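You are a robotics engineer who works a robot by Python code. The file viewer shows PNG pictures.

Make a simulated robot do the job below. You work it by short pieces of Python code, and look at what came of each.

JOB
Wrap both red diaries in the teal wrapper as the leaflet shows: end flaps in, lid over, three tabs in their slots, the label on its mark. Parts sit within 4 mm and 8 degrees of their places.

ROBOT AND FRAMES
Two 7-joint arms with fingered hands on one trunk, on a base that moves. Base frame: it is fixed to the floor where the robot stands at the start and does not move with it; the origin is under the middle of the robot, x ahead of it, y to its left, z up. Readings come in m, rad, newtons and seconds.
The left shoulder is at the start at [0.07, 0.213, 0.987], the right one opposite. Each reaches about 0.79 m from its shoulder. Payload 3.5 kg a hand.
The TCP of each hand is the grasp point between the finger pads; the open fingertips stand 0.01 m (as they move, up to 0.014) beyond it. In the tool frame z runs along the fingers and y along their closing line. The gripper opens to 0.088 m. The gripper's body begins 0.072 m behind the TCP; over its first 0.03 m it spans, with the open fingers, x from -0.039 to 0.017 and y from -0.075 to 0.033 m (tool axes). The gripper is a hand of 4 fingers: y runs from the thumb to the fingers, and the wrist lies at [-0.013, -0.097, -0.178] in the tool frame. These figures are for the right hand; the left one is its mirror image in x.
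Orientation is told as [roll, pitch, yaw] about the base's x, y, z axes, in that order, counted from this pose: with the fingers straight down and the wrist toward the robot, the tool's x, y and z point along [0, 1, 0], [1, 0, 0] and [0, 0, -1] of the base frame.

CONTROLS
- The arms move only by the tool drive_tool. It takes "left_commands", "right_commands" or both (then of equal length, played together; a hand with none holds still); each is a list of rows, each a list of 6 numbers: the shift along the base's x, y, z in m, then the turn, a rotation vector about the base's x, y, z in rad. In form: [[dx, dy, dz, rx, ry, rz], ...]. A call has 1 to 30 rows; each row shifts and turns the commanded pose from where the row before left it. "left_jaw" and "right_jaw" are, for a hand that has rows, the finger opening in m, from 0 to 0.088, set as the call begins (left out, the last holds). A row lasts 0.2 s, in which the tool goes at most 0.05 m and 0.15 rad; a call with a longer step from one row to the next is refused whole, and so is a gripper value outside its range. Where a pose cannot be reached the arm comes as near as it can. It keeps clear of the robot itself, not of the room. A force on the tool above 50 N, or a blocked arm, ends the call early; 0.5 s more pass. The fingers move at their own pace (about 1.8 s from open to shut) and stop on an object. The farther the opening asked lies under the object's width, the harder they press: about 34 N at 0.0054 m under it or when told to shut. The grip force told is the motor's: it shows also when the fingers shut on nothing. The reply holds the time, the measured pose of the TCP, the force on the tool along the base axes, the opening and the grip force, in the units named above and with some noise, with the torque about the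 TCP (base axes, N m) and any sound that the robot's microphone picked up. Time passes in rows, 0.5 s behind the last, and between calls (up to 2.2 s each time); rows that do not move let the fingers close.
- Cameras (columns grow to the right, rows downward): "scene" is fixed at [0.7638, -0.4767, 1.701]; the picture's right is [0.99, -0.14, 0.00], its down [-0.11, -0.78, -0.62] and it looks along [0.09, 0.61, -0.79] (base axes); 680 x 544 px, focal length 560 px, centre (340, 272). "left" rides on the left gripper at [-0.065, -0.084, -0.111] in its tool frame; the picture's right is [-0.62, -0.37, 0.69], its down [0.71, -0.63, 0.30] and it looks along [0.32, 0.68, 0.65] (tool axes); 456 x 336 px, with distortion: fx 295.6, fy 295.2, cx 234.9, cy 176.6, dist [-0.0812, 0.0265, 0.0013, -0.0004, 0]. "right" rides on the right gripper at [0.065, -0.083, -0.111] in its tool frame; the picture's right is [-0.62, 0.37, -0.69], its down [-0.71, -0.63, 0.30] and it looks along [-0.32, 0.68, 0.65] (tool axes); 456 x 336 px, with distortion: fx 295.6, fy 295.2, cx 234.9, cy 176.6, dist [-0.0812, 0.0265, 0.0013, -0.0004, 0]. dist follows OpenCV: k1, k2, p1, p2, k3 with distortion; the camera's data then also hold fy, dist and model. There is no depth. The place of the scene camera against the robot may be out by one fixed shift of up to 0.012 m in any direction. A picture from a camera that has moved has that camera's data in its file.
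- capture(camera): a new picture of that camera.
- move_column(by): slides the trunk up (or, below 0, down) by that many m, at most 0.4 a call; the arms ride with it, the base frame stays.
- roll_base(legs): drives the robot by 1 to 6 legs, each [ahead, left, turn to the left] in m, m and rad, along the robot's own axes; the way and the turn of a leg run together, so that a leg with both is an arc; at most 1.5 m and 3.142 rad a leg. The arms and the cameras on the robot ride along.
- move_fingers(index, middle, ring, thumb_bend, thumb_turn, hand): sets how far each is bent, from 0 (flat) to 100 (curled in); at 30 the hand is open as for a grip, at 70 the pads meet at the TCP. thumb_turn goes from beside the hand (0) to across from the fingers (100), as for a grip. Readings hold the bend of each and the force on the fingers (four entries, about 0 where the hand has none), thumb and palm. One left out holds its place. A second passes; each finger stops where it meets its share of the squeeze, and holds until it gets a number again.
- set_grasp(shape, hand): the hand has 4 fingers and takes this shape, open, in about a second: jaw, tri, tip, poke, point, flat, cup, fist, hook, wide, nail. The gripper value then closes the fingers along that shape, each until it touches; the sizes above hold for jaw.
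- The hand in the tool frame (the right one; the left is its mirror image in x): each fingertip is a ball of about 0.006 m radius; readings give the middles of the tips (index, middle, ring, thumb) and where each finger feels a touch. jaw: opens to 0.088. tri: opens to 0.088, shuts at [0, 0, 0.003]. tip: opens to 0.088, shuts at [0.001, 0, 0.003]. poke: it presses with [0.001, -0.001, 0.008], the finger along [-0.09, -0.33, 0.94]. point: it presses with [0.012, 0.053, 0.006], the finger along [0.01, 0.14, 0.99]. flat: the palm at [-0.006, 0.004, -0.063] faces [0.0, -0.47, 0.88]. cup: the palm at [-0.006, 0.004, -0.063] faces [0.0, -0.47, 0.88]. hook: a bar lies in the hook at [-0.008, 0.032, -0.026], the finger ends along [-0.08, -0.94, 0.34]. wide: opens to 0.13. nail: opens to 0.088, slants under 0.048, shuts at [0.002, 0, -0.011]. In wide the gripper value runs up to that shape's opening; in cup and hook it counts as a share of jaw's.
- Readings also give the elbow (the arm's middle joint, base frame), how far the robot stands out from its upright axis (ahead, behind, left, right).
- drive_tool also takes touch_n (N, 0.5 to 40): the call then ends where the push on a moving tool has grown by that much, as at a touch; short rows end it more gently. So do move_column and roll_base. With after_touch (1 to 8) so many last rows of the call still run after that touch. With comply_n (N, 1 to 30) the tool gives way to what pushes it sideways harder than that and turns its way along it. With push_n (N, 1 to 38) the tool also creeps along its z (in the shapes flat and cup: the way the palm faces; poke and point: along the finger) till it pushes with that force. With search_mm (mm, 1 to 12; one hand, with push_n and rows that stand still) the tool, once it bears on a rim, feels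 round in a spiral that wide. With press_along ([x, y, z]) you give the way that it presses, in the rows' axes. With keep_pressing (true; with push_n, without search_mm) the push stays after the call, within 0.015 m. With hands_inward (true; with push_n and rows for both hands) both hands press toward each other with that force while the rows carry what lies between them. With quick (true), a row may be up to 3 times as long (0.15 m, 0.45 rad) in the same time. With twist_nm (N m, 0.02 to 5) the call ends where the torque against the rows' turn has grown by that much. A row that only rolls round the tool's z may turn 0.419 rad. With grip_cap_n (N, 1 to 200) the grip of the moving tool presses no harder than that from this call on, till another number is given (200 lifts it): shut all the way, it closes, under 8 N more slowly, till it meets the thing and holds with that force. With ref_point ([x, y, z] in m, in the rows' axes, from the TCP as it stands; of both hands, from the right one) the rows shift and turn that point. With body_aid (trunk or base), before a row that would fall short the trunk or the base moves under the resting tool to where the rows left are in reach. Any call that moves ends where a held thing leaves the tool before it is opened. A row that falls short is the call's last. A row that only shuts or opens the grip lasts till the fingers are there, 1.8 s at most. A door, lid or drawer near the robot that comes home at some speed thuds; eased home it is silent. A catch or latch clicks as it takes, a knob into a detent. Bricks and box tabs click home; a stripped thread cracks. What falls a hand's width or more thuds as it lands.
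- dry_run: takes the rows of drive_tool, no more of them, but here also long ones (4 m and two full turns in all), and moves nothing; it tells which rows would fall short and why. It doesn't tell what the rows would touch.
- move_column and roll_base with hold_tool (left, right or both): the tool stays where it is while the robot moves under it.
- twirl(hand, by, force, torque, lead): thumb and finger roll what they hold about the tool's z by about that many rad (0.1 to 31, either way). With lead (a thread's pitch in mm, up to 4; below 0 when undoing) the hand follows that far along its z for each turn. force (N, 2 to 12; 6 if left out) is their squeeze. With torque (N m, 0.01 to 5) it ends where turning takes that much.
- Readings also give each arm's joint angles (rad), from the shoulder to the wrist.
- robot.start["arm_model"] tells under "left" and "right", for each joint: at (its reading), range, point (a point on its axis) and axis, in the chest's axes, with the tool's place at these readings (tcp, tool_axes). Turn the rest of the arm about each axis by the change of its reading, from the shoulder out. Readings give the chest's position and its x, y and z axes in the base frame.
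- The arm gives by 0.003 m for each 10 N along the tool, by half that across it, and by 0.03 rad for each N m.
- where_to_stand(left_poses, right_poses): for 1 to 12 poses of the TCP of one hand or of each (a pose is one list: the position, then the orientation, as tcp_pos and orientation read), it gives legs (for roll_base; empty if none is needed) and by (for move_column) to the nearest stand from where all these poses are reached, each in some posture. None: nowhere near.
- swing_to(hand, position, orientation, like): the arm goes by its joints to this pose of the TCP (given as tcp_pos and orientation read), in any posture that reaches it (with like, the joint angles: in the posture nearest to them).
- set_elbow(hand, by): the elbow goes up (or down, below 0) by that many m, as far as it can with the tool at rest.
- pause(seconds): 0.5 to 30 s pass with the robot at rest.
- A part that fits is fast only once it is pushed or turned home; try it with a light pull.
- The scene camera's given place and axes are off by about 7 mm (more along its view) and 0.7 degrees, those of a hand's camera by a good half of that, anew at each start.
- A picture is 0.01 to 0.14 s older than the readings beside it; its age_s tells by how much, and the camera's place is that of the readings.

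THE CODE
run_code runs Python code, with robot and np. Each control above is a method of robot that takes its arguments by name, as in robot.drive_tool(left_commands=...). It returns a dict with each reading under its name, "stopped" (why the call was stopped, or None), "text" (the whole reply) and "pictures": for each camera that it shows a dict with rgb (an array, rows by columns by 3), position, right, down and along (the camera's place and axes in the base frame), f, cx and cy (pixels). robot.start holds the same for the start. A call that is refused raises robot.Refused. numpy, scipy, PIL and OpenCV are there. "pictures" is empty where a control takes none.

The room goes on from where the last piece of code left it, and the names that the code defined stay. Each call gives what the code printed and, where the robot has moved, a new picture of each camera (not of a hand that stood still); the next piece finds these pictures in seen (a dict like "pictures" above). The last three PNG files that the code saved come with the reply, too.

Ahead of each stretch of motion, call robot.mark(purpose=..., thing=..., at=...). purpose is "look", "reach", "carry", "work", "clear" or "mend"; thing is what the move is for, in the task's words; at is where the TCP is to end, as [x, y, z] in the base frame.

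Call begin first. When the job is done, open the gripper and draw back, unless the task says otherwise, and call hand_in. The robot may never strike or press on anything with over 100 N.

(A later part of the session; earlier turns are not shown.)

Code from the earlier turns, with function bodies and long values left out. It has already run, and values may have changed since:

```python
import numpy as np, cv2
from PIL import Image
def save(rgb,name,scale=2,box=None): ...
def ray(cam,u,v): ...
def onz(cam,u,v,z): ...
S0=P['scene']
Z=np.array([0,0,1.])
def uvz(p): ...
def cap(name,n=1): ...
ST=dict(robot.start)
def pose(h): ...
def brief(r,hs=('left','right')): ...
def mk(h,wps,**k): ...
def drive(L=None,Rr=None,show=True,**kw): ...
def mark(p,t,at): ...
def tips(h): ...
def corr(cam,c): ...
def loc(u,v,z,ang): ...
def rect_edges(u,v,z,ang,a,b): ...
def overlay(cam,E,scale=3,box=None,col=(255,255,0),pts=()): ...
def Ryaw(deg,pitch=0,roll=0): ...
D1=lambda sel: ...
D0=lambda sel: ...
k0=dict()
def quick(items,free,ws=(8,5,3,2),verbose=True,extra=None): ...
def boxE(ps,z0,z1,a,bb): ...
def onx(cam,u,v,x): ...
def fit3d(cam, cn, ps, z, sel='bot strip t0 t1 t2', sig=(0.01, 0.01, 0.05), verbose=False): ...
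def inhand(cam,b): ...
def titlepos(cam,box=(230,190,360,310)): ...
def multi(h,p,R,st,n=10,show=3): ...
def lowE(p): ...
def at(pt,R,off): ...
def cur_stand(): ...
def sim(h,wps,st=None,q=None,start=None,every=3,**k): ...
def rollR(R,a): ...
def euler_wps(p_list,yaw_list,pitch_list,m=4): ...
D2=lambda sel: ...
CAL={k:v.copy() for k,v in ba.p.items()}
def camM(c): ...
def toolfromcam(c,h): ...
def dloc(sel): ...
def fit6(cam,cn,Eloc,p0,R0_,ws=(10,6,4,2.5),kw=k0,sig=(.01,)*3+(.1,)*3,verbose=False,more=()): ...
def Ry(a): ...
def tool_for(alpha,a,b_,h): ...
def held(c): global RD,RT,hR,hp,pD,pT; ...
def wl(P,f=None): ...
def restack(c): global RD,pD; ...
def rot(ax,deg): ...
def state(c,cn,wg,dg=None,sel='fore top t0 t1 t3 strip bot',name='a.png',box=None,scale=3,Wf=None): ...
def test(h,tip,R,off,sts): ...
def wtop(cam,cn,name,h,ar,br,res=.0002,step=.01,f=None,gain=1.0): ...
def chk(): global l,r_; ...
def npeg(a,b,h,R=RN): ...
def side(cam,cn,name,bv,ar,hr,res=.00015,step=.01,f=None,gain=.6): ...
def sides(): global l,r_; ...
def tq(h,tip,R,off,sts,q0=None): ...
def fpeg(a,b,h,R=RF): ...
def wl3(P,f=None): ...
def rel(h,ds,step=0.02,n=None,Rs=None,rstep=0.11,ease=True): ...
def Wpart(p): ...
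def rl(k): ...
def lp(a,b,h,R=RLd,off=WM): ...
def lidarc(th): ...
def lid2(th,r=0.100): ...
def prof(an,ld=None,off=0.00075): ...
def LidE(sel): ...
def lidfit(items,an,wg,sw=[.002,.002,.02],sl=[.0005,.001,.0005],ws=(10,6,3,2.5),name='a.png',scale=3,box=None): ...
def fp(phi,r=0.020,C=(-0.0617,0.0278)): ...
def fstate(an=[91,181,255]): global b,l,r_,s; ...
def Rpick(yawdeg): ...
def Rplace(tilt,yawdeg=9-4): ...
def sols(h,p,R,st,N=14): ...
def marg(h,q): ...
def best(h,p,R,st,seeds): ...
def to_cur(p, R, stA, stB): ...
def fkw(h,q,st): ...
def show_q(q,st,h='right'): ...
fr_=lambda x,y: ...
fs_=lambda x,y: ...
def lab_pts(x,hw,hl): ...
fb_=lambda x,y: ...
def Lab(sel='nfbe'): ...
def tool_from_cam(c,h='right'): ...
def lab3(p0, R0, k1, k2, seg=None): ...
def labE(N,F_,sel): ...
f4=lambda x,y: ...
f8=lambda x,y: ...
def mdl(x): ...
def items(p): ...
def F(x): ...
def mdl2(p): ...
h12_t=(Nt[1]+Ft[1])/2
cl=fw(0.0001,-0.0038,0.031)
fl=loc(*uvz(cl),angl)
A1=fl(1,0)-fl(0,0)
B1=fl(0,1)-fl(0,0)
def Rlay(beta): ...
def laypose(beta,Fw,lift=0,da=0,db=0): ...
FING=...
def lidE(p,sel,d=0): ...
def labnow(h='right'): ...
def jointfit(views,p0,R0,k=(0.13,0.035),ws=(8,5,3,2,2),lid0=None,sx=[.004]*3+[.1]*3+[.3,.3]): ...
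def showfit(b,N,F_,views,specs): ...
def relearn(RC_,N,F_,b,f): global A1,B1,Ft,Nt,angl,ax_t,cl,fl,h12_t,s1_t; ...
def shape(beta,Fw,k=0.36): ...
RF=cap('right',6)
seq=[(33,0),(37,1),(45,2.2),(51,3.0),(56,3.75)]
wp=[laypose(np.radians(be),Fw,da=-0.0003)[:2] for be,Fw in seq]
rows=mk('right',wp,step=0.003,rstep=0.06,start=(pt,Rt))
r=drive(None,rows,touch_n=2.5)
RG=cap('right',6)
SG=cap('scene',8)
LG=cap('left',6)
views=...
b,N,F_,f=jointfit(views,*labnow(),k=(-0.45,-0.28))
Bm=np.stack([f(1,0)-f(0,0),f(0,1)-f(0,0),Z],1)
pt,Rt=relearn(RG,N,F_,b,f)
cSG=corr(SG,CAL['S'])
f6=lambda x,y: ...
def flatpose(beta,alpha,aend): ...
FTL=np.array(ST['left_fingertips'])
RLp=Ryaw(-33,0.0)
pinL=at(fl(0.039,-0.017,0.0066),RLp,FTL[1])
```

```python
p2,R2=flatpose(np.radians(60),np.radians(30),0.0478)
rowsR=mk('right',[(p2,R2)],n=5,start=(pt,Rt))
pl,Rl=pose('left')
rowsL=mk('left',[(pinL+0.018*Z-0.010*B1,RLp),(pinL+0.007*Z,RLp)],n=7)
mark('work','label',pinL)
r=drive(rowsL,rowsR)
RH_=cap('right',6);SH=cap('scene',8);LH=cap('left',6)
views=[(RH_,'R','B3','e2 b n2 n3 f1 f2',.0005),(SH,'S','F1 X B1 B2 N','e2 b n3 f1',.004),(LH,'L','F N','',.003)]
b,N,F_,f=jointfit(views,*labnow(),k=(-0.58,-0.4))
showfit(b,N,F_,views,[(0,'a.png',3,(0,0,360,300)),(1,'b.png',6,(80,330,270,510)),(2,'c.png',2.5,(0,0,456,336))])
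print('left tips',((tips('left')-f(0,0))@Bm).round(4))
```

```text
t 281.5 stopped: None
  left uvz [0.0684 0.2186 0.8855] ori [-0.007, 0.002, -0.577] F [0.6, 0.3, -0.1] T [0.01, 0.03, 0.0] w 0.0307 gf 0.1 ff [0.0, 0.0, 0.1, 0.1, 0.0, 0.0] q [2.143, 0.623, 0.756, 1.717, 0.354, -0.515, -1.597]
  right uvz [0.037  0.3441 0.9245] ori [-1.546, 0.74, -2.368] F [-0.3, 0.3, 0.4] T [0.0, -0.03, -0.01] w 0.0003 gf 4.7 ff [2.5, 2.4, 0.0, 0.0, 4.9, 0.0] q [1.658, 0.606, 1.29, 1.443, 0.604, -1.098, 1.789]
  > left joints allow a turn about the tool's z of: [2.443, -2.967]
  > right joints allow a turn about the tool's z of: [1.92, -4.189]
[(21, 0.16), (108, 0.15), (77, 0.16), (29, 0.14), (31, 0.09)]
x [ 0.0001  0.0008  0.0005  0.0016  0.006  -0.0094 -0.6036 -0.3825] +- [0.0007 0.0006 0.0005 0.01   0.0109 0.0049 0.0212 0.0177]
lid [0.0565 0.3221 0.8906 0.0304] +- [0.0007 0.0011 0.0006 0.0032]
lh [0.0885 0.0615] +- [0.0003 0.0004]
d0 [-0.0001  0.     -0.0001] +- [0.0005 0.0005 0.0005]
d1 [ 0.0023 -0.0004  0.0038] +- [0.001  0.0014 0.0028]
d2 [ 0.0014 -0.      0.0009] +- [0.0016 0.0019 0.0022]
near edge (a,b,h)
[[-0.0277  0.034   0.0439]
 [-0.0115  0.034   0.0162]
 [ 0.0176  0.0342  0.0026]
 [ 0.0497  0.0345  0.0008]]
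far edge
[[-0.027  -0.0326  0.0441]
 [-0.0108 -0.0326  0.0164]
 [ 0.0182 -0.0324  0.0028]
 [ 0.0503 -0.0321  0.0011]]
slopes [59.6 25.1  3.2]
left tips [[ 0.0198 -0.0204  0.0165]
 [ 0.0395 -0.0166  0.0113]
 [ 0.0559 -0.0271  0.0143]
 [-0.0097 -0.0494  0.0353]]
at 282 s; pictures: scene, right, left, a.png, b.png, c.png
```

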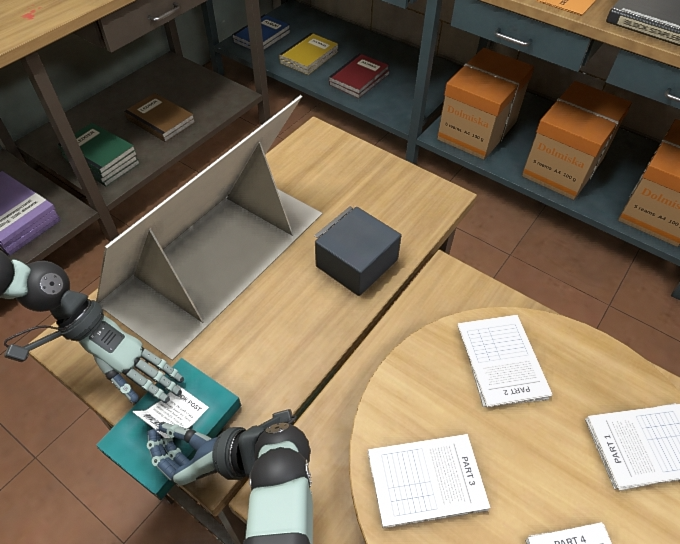

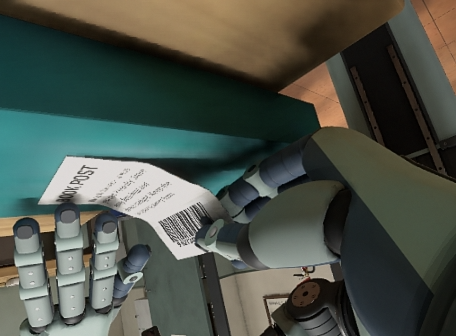

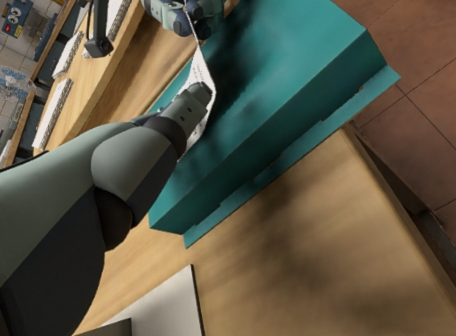

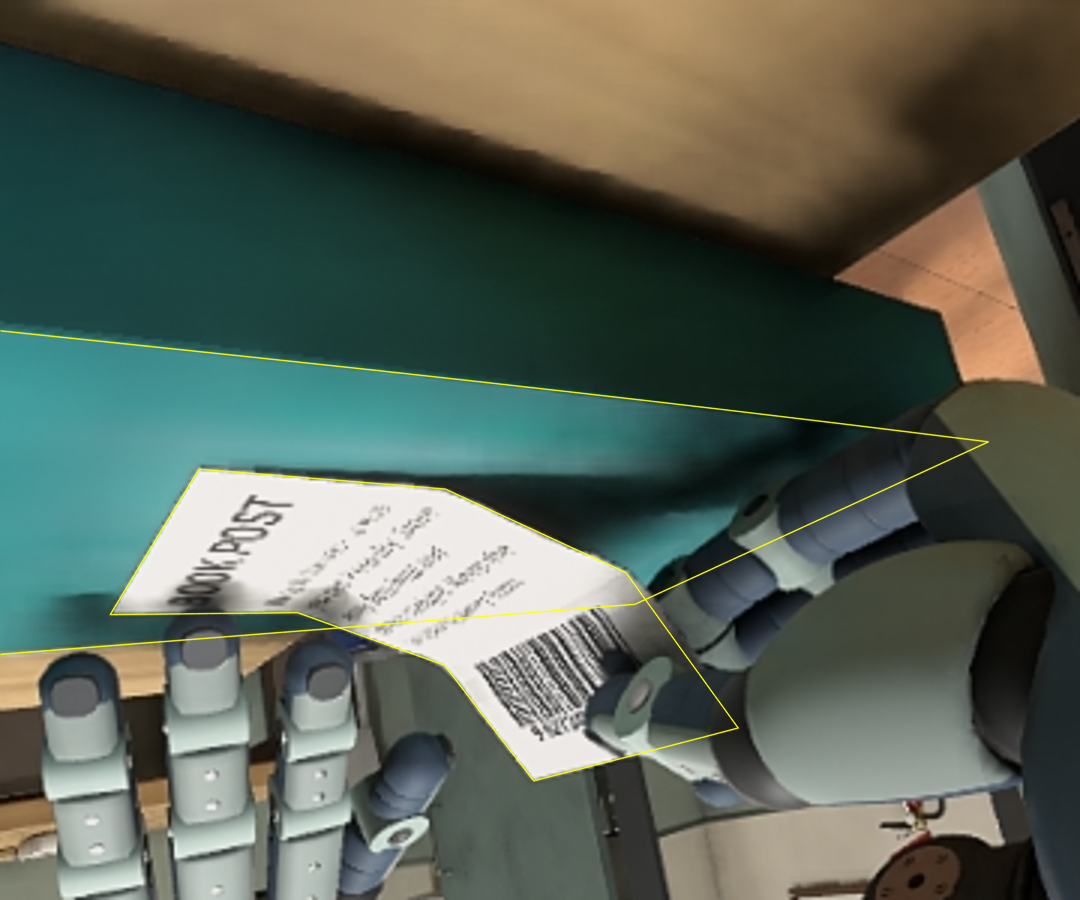

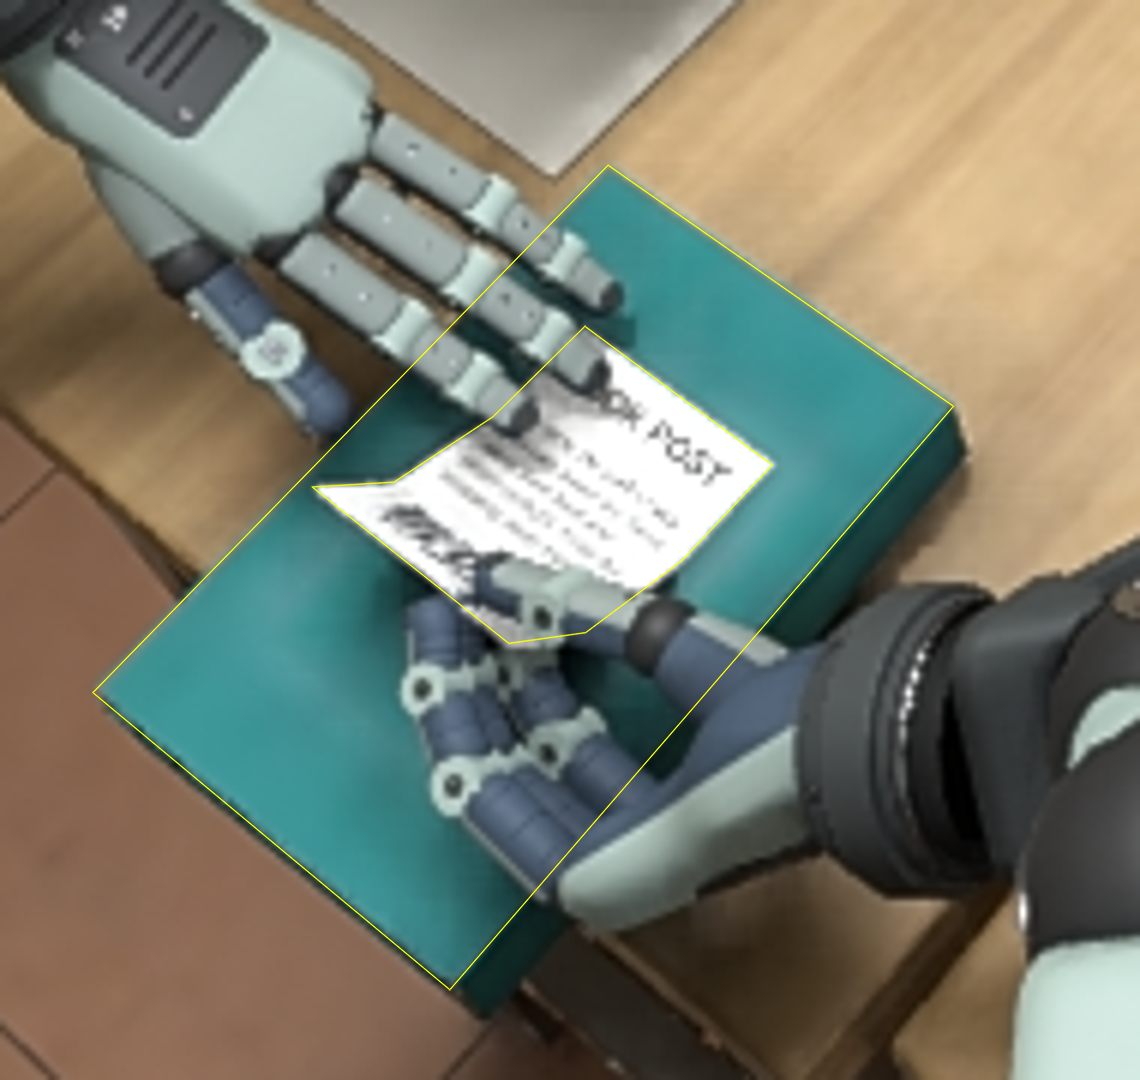

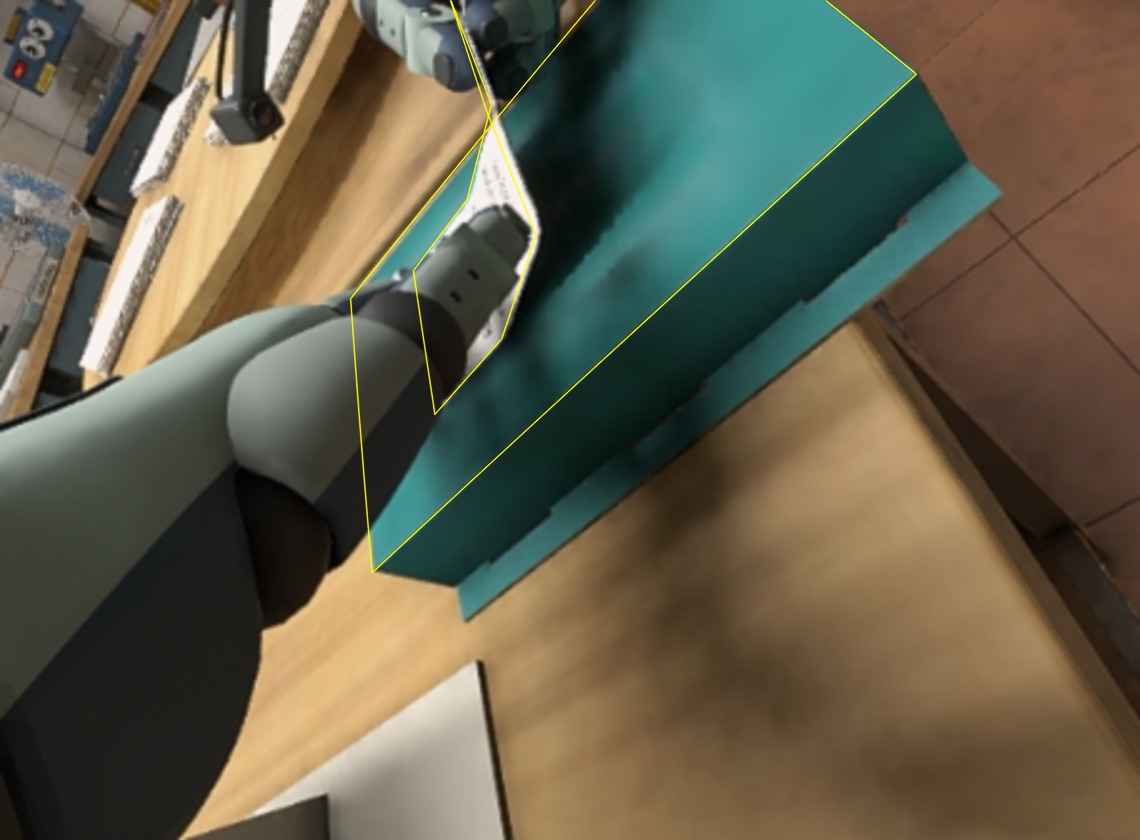

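```python
d=(-0.0013*A1-0.001*B1)
rowsR=[list(d)+[0,0,0]]+[[0.]*6]*7
rowsL=[[0,0,-0.0005,0,0,0]]+[[0,0,-0.0015,0,0,0]]*7
r=drive(rowsL,rowsR,touch_n=4)
print(r['left_fingertips'],r['left_touch'])
RI=cap('right',6);SI=cap('scene',8);LI=cap('left',6)
views=[(RI,'R','B3','e2 b n2 n3 f1',.0005),(SI,'S','F1 X B1 B2 N','e2 b n3 f1',.004),(LI,'L','F N','',.003)]
b,N,F_,f=jointfit(views,*labnow(),k=(-0.55,-0.48))
showfit(b,N,F_,views,[(0,'a.png',3,(0,0,360,300)),(1,'b.png',6,(80,330,270,510))])
print('left tips',((tips('left')-f(0,0))@Bm).round(4))
```

```text
t 283.9 stopped: stopped in row 8 (left hand): the force on the tool changed by as much as was asked; the commanded pose now lies on the row's line, as far along as the tool got
  left uvz [0.0697 0.2187 0.8808] ori [-0.002, -0.01, -0.579] F [0.2, -0.1, 4.6] T [-0.18, -0.35, -0.06] w 0.0307 gf 2.1 ff [0.0, 4.8, 0.0, 0.0, 0.1, 0.0] q [2.128, 0.628, 0.752, 1.714, 0.335, -0.504, -1.607]
  right uvz [0.0362 0.3424 0.9247] ori [-1.546, 0.74, -2.368] F [0.0, 0.5, -0.7] T [-0.01, -0.03, 0.03] w 0.0003 gf 5.2 ff [2.5, 2.5, 0.0, 0.0, 5.0, 0.0] q [1.656, 0.607, 1.293, 1.452, 0.604, -1.093, 1.792]
  > left joints allow a turn about the tool's z of: [2.443, -2.967]
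  > right joints allow a turn about the tool's z of: [1.92, -4.363]
  > stopped in row 8 (left hand): the force on the tool changed by as much as was asked; the commanded pose now lies on the row's line, as far along as the tool got
[[-0.0101, 0.0822, -0.0217], [0.0088, 0.0872, -0.0146], [0.0267, 0.0821, -0.0198], [-0.034, 0.0484, -0.0403]] [None, [0.0095, 0.0884, -0.0111], None, None]
[(21, 0.31), (92, 0.12), (78, 0.12), (29, 0.13), (26, 0.16)]
x [ 0.0013  0.0003  0.0008  0.0151 -0.0051 -0.0213 -0.5561 -0.4204] +- [0.0007 0.0007 0.0005 0.0161 0.0119 0.0053 0.0241 0.0201]
lid [0.058  0.3221 0.8907 0.03  ] +- [0.0007 0.001  0.0006 0.0033]
lh [0.0884 0.0615] +- [0.0003 0.0004]
d0 [-0.      0.     -0.0001] +- [0.0005 0.0005 0.0005]
d1 [ 0.0011 -0.0012  0.0033] +- [0.001  0.0014 0.0028]
d2 [0.0011 0.0004 0.0004] +- [0.0016 0.002  0.0021]
near edge (a,b,h)
[[-0.0299  0.0333  0.0443]
 [-0.0132  0.0335  0.0169]
 [ 0.0154  0.034   0.0024]
 [ 0.0475  0.0347  0.0009]]
far edge
[[-0.0285 -0.0333  0.0447]
 [-0.0119 -0.0331  0.0172]
 [ 0.0168 -0.0326  0.0028]
 [ 0.0489 -0.0319  0.0013]]
slopes [58.7 26.8  2.7]
left tips [[ 0.0192 -0.0206  0.0127]
 [ 0.0386 -0.0189  0.0056]
 [ 0.0554 -0.0272  0.0107]
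 [-0.0104 -0.0498  0.031 ]]
at 284 s; pictures: scene, left, a.png, b.png
```

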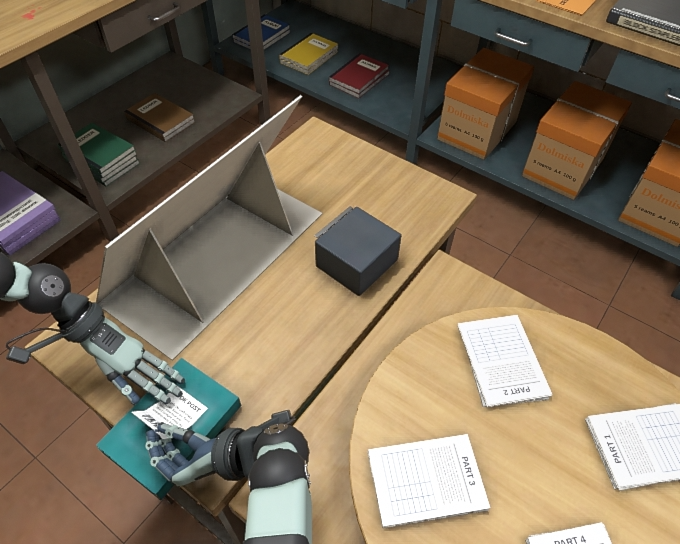

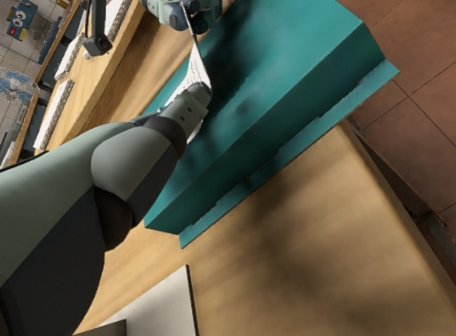

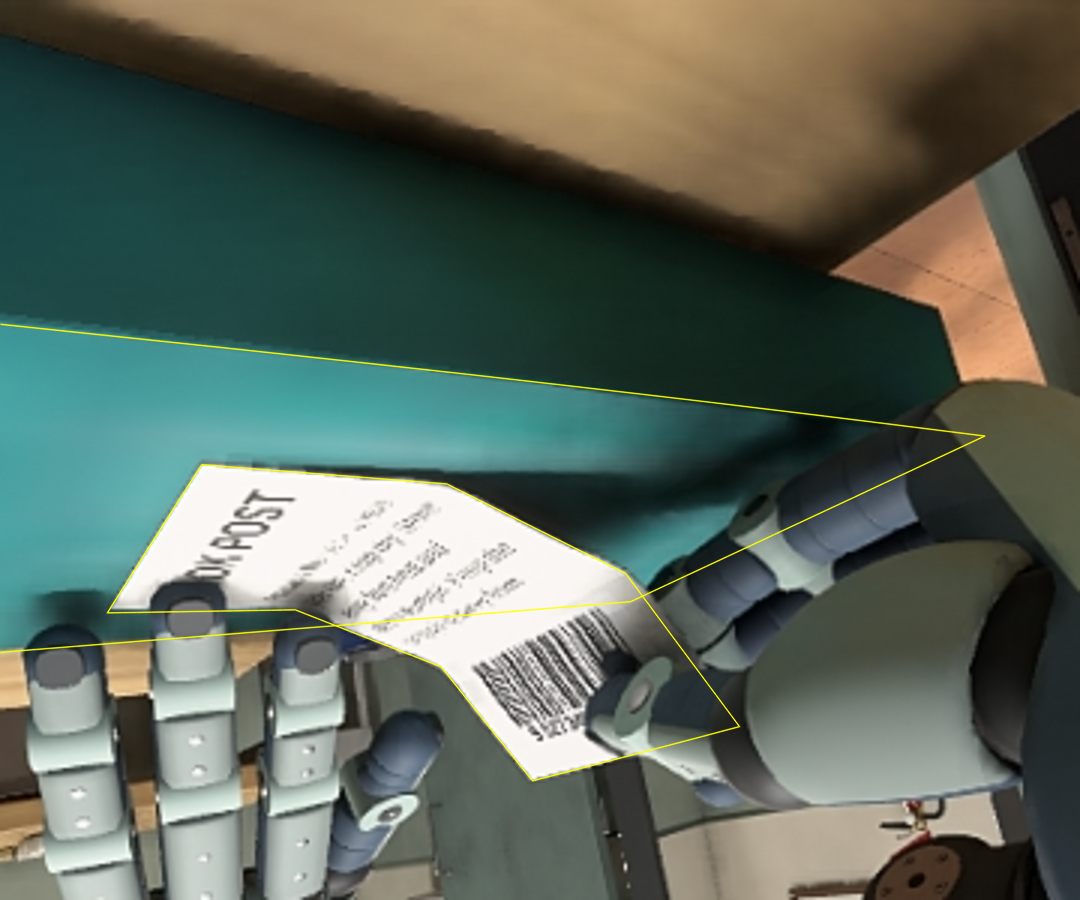

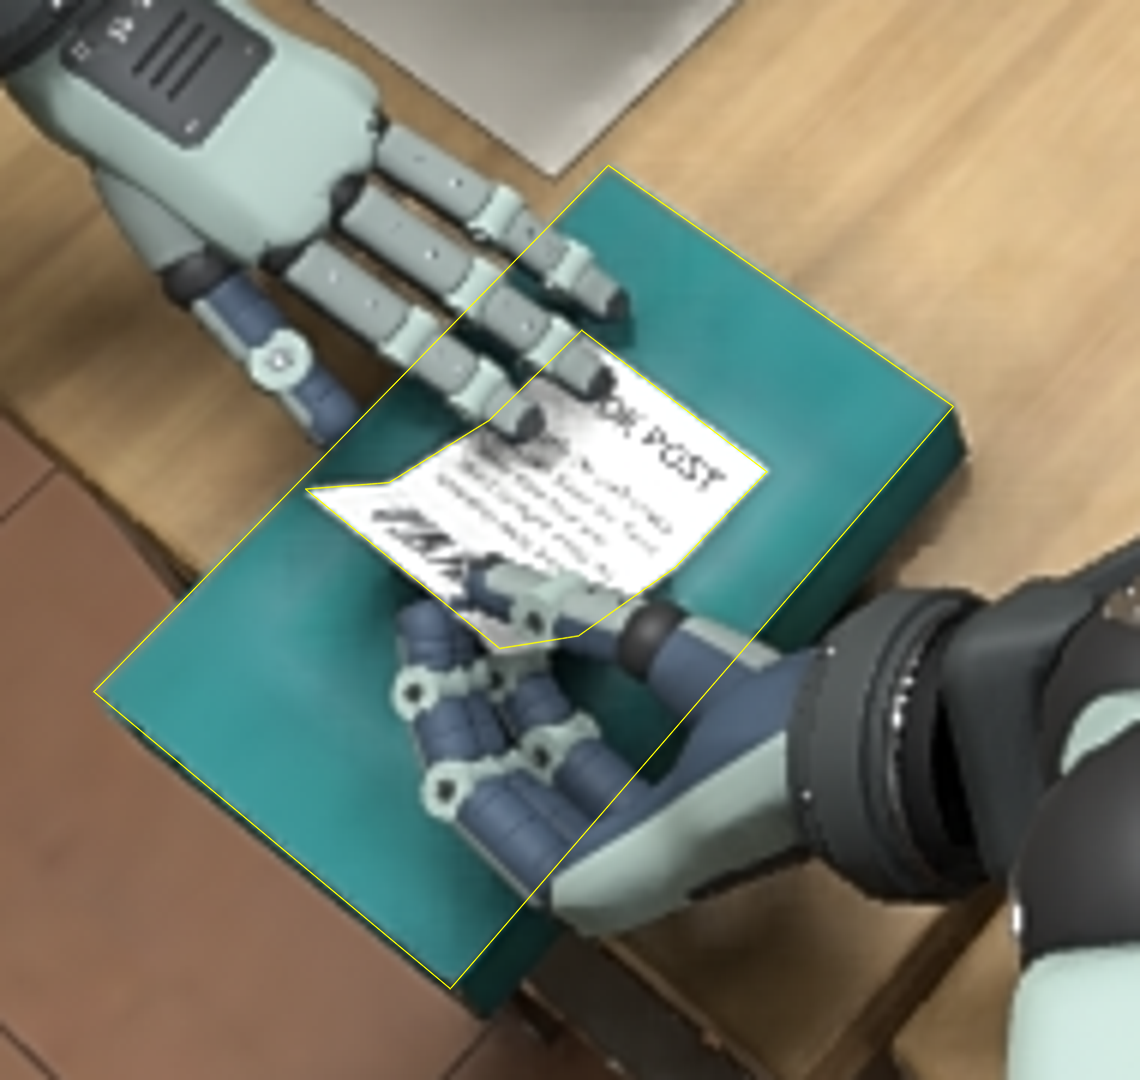

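```python
pR,RR=pose('right')
end=pR+0.075*B1-0.008*A1+0.03*Z
mark('clear','label',end)
rows=[[0.]*6]*3+mk('right',[(pR+0.018*B1-0.002*A1+0.001*Z,None),(pR+0.036*B1-0.004*A1+0.004*Z,None),(end,None)],step=0.011)
print(len(rows))
r=drive(None,rows,right_jaw=0.015)
brief(r,['left'])
RJ=cap('right',6);SJ=cap('scene',8);LJ=cap('left',6)
save(SJ['rgb'],'b.png',6,(80,330,270,510));save(RJ['rgb'],'a.png',2.5);save(LJ['rgb'],'c.png',2.5)
```

```text
12
t 288.6 stopped: None
  right uvz [0.0286 0.4186 0.9547] ori [-1.546, 0.74, -2.368] F [-0.3, -0.2, -1.2] T [-0.03, 0.03, 0.0] w 0.0164 gf 0.0 ff [0.0, 0.0, 0.1, 0.0, 0.1, 0.0] q [1.803, 0.759, 1.18, 1.489, 0.679, -1.243, 1.695]
  > right joints allow a turn about the tool's z of: [1.745, -4.189]
t 288.6 stopped: None
  left uvz [0.0675 0.2196 0.8804] ori [-0.005, -0.002, -0.576] F [1.9, -0.4, 2.5] T [-0.07, -0.18, 0.01] w 0.0306 gf 1.8 ff [0.1, 2.9, 0.0, 0.1, 0.0, 0.1] q [2.128, 0.625, 0.752, 1.716, 0.339, -0.503, -1.604]
  > right joints allow a turn about the tool's z of: [1.745, -4.189]
at 289 s; pictures: scene, right, b.png, a.png, c.png
```

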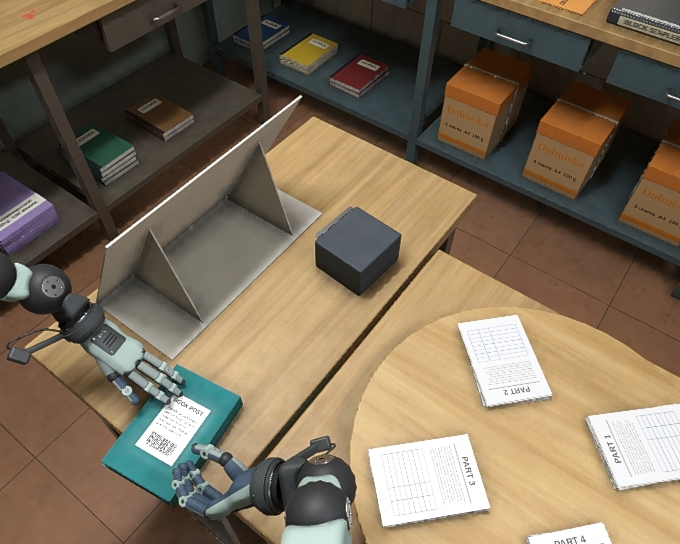

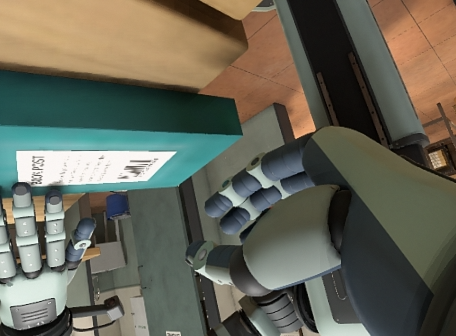

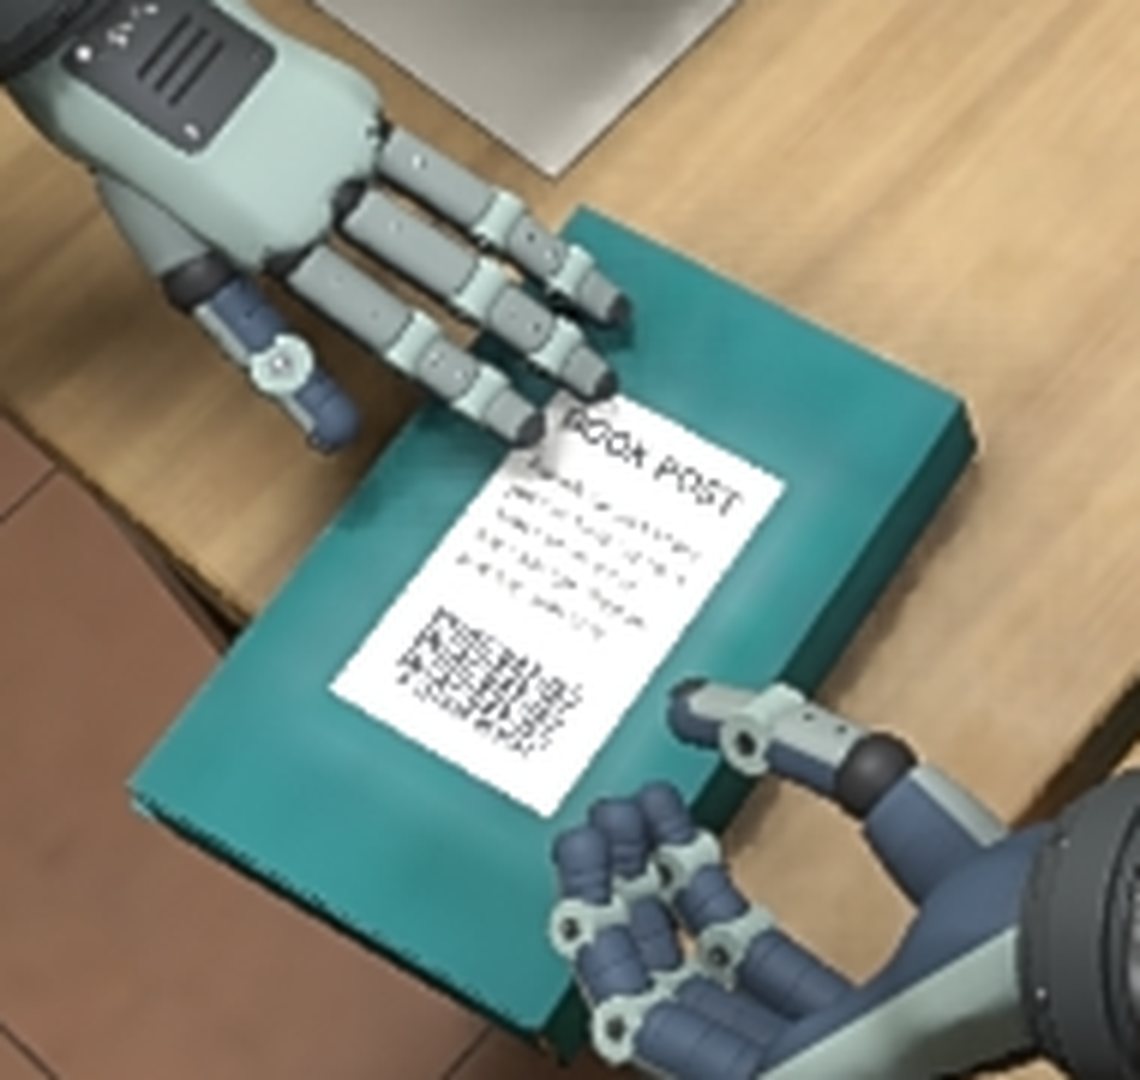

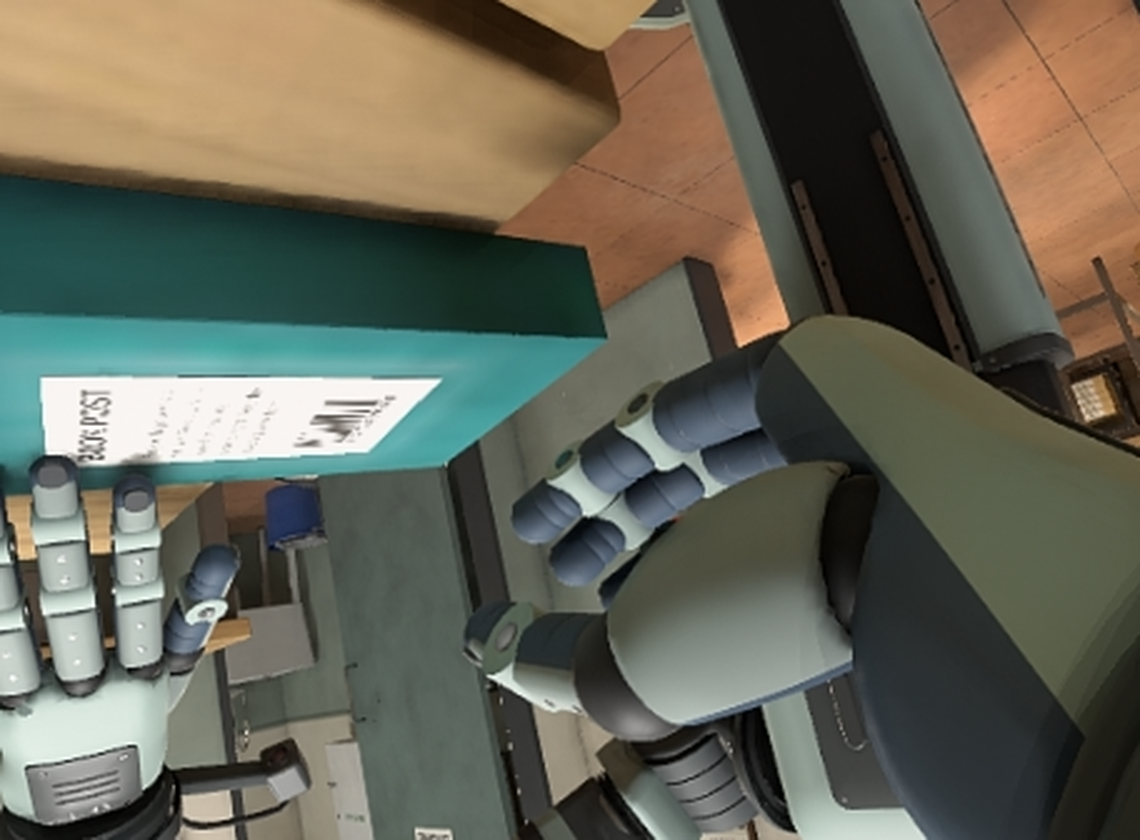

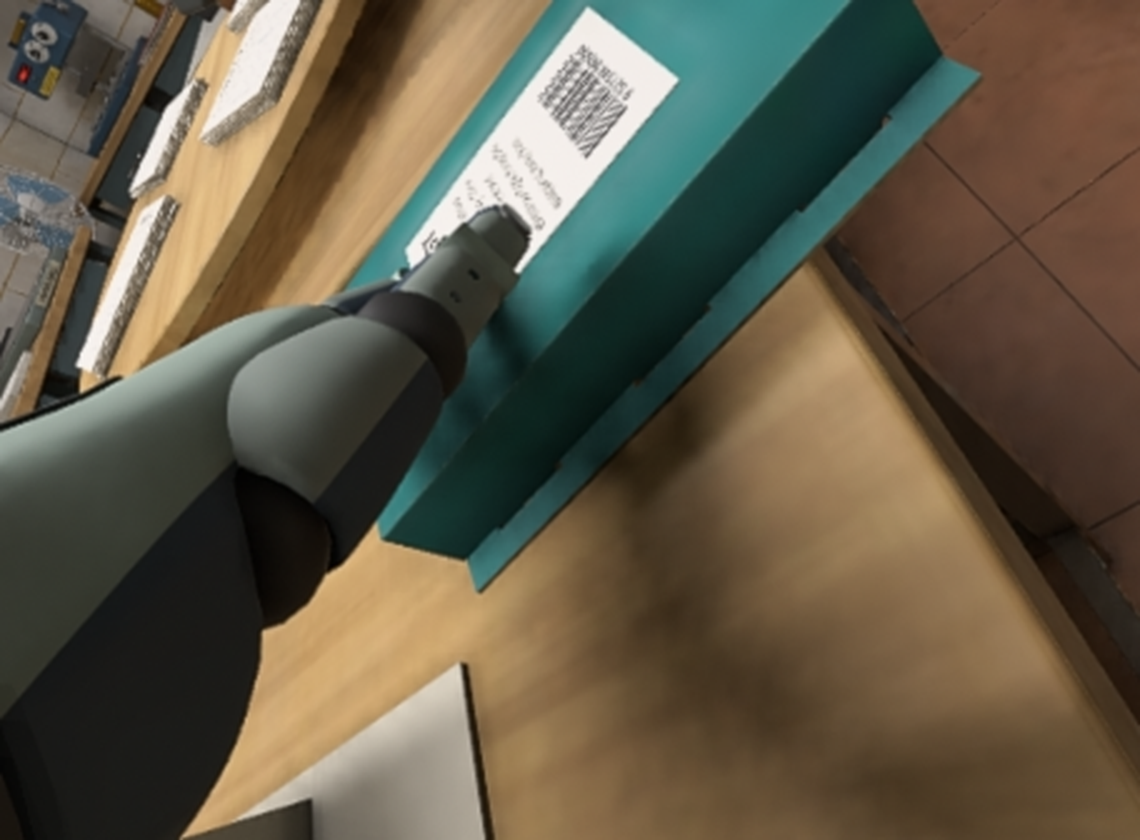

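```python
def flatE(p,sel,d=0):
    w=p['lid'];f=loc(w[0],w[1],w[2],w[3]);x=p['lb'];c,s_=np.cos(x[2]),np.sin(x[2]);hl,hw=p['ls']
    g=lambda a,b_:f(x[0]+c*a+s_*b_,x[1]-s_*a+c*b_,x[3])+d
    D=dict(F=(g(-hl,-hw),g(hl,-hw)),F1=(g(-hl,-hw),g(0,-hw)),B=(g(-hl,hw),g(hl,hw)),N=(g(-hl,-hw),g(-hl,hw)),X=(g(hl,-hw),g(hl,hw)),X2=(g(hl,-hw*.3),g(hl,hw)))
    return [D[k] for k in sel.split()]
def flatfit(views,lid0,lb0=(0,0,0,0.0008),ws=(8,5,3,2,2)):
    items=[];free=dict(lid=(lid0,[.005,.005,.001,.05]),lh=([0.0884,0.0614],[.0005,.0006]),lb=(lb0,[.005,.005,.1,.0005]),ls=([0.048,0.0333],[.0005,.0005]))
    for i,(c,cn,sl_,sb,sg) in enumerate(views):
        free['d%d'%i]=(np.zeros(3),[sg]*3)
        if sl_: items.append((c,cn,lambda p,s_=sl_,i=i:lidE(p,s_,p['d%d'%i]),k0))
        if sb: items.append((c,cn,lambda p,s_=sb,i=i:flatE(p,s_,p['d%d'%i]),k0))
    return quick(items,free,ws=ws)
def showflat(b,views,specs):
    for (i,name,sc,box) in specs:
        c,cn=views[i][:2];d=b.p['d%d'%i]
        Image.fromarray(overlay(corr(c,CAL[cn]),flatE(b.p,'F B N X',d)+lidE(b.p,'F B N X',d),sc,box)).save(name)
cS=corr(SJ,CAL['S']);d1=b.p['d1']
C4=np.array([uvz(onz(cS,*f6(*xy),0.8907+d1[2])-d1) for xy in[(130,790),(582,205),(963,400),(538,1033)]]);print(C4.round(4))
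c0=C4.mean(0);dd=(C4[1]-C4[0]+C4[2]-C4[3]);lid0=np.r_[c0,np.arctan2(-dd[1],dd[0])];print(lid0)
views=[(RJ,'R','B N','B N X2',.002),(SJ,'S','F1 X B2 N','F1 B N X2',.004),(LJ,'L','F','F1 N B',.002)]
b=flatfit(views,lid0)
showflat(b,views,[(0,'a.png',4,(0,90,270,240)),(1,'b.png',6,(80,330,270,510)),(2,'c.png',3.5,(120,0,410,250))])
```

```text
[[-0.0426  0.2898  0.8907]
 [ 0.1319  0.2613  0.8907]
 [ 0.151   0.3819  0.8907]
 [-0.0232  0.41    0.8907]]
[0.0543 0.3358 0.8907 0.161 ]
[(46, 0.26), (46, 0.19), (71, 0.17), (55, 0.14), (22, 0.14), (65, 0.09)]
lid [0.0523 0.3356 0.8905 0.1548] +- [0.0014 0.0014 0.0008 0.0038]
lh [0.0891 0.0612] +- [0.0003 0.0004]
lb [ 0.0015  0.0009 -0.0102  0.0012] +- [0.0004 0.0003 0.0073 0.0002]
ls [0.0479 0.0333] +- [0.0003 0.0002]
d0 [-0.0019  0.0014 -0.0014] +- [0.0015 0.0014 0.0009]
d1 [ 0.002  -0.0022  0.0073] +- [0.0015 0.0017 0.0026]
d2 [ 0.0011 -0.0011 -0.0012] +- [0.0015 0.0014 0.0011]
at 289 s; pictures: a.png, b.png, c.png
```

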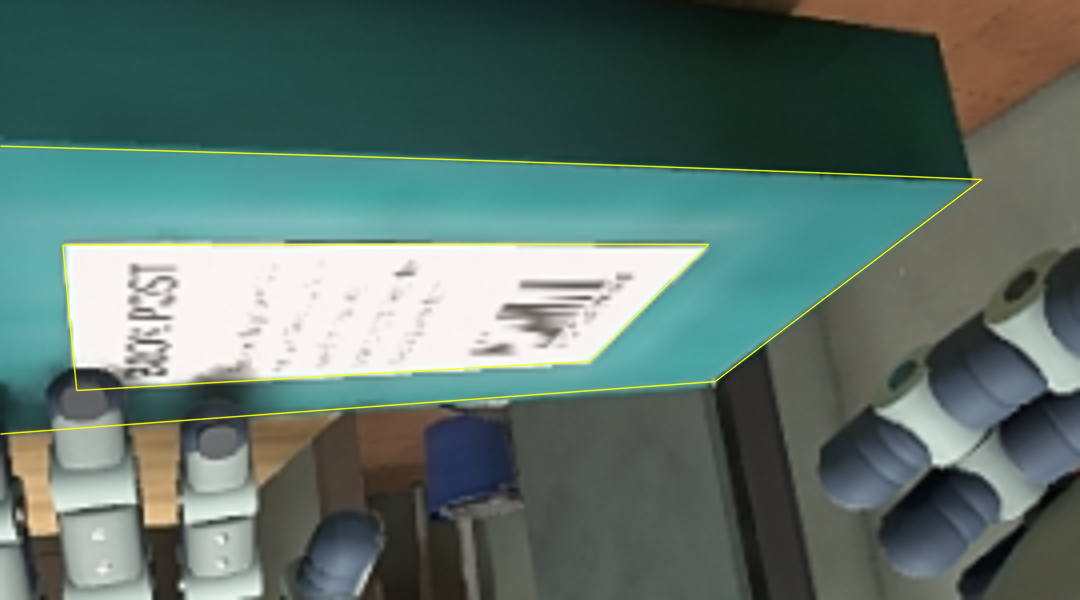

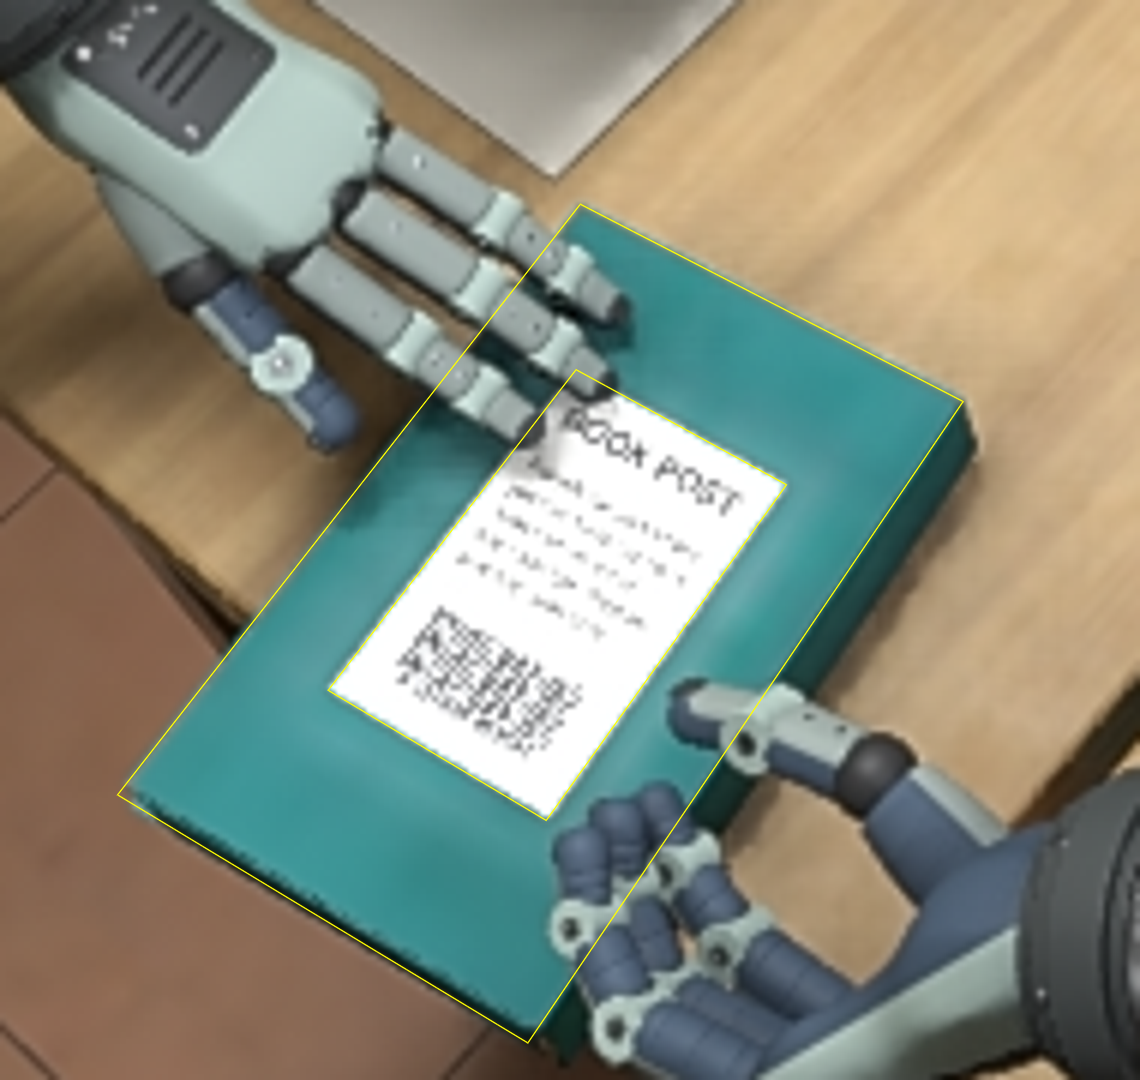

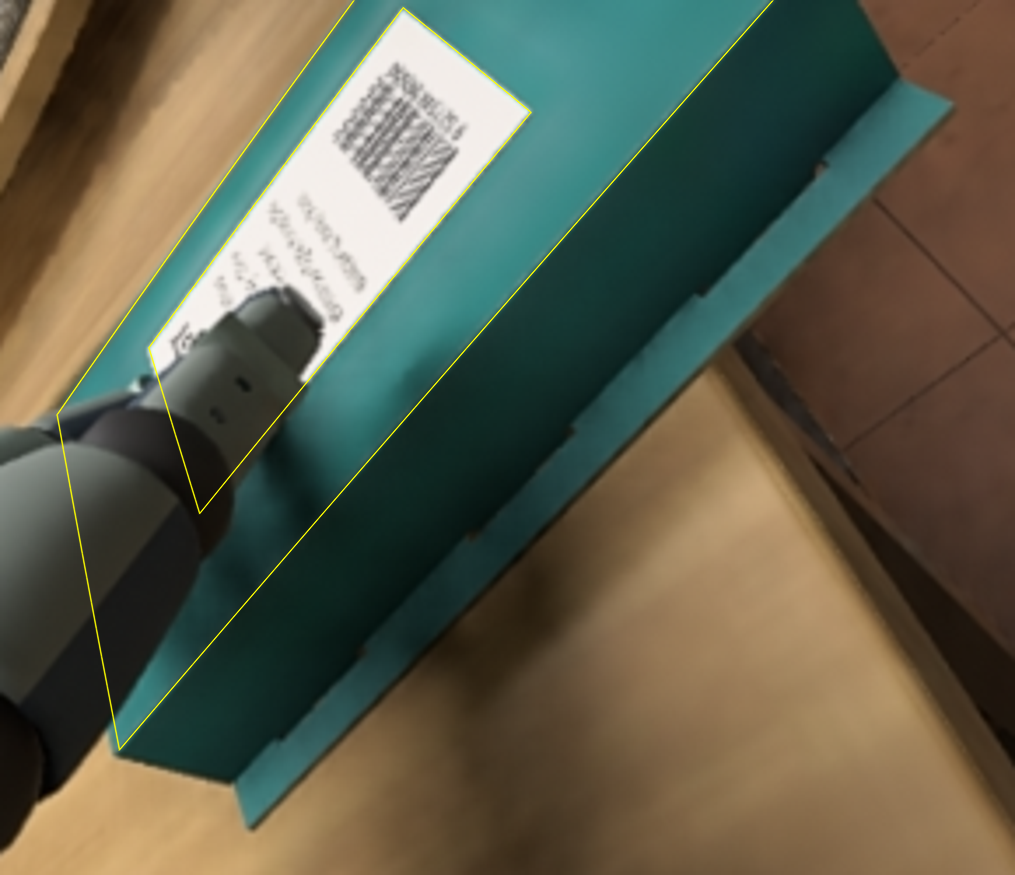

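```python
w=b.p['lid'].copy();w[0]+=0.001;fl=loc(*w);A1=fl(1,0)-fl(0,0);B1=fl(0,1)-fl(0,0);Bm=np.stack([A1,B1,Z],1)
E=rect_edges(w[0]+0.0005,w[1]+0.002,0.8615,w[3],0.0885,0.0612)
im=overlay(corr(S0,CAL['S']),E,3.5,(40,280,360,544));Image.fromarray(im).save('a.png')
ft=loc(0,0,0.8615,0)
a=wtop(S0,'S',None,0.0,(-0.08,0.30),(0.2,0.5),res=.0004,step=.02,f=ft);Image.fromarray(a).save('b.png')
print('left tips',((tips('left')-fl(0,0))@Bm).round(4))
```

```text
left tips [[ 0.0264 -0.0299  0.0118]
 [ 0.0455 -0.0241  0.0064]
 [ 0.0632 -0.032   0.0097]
 [ 0.0008 -0.0624  0.0304]]
at 289 s; pictures: a.png, b.png
```

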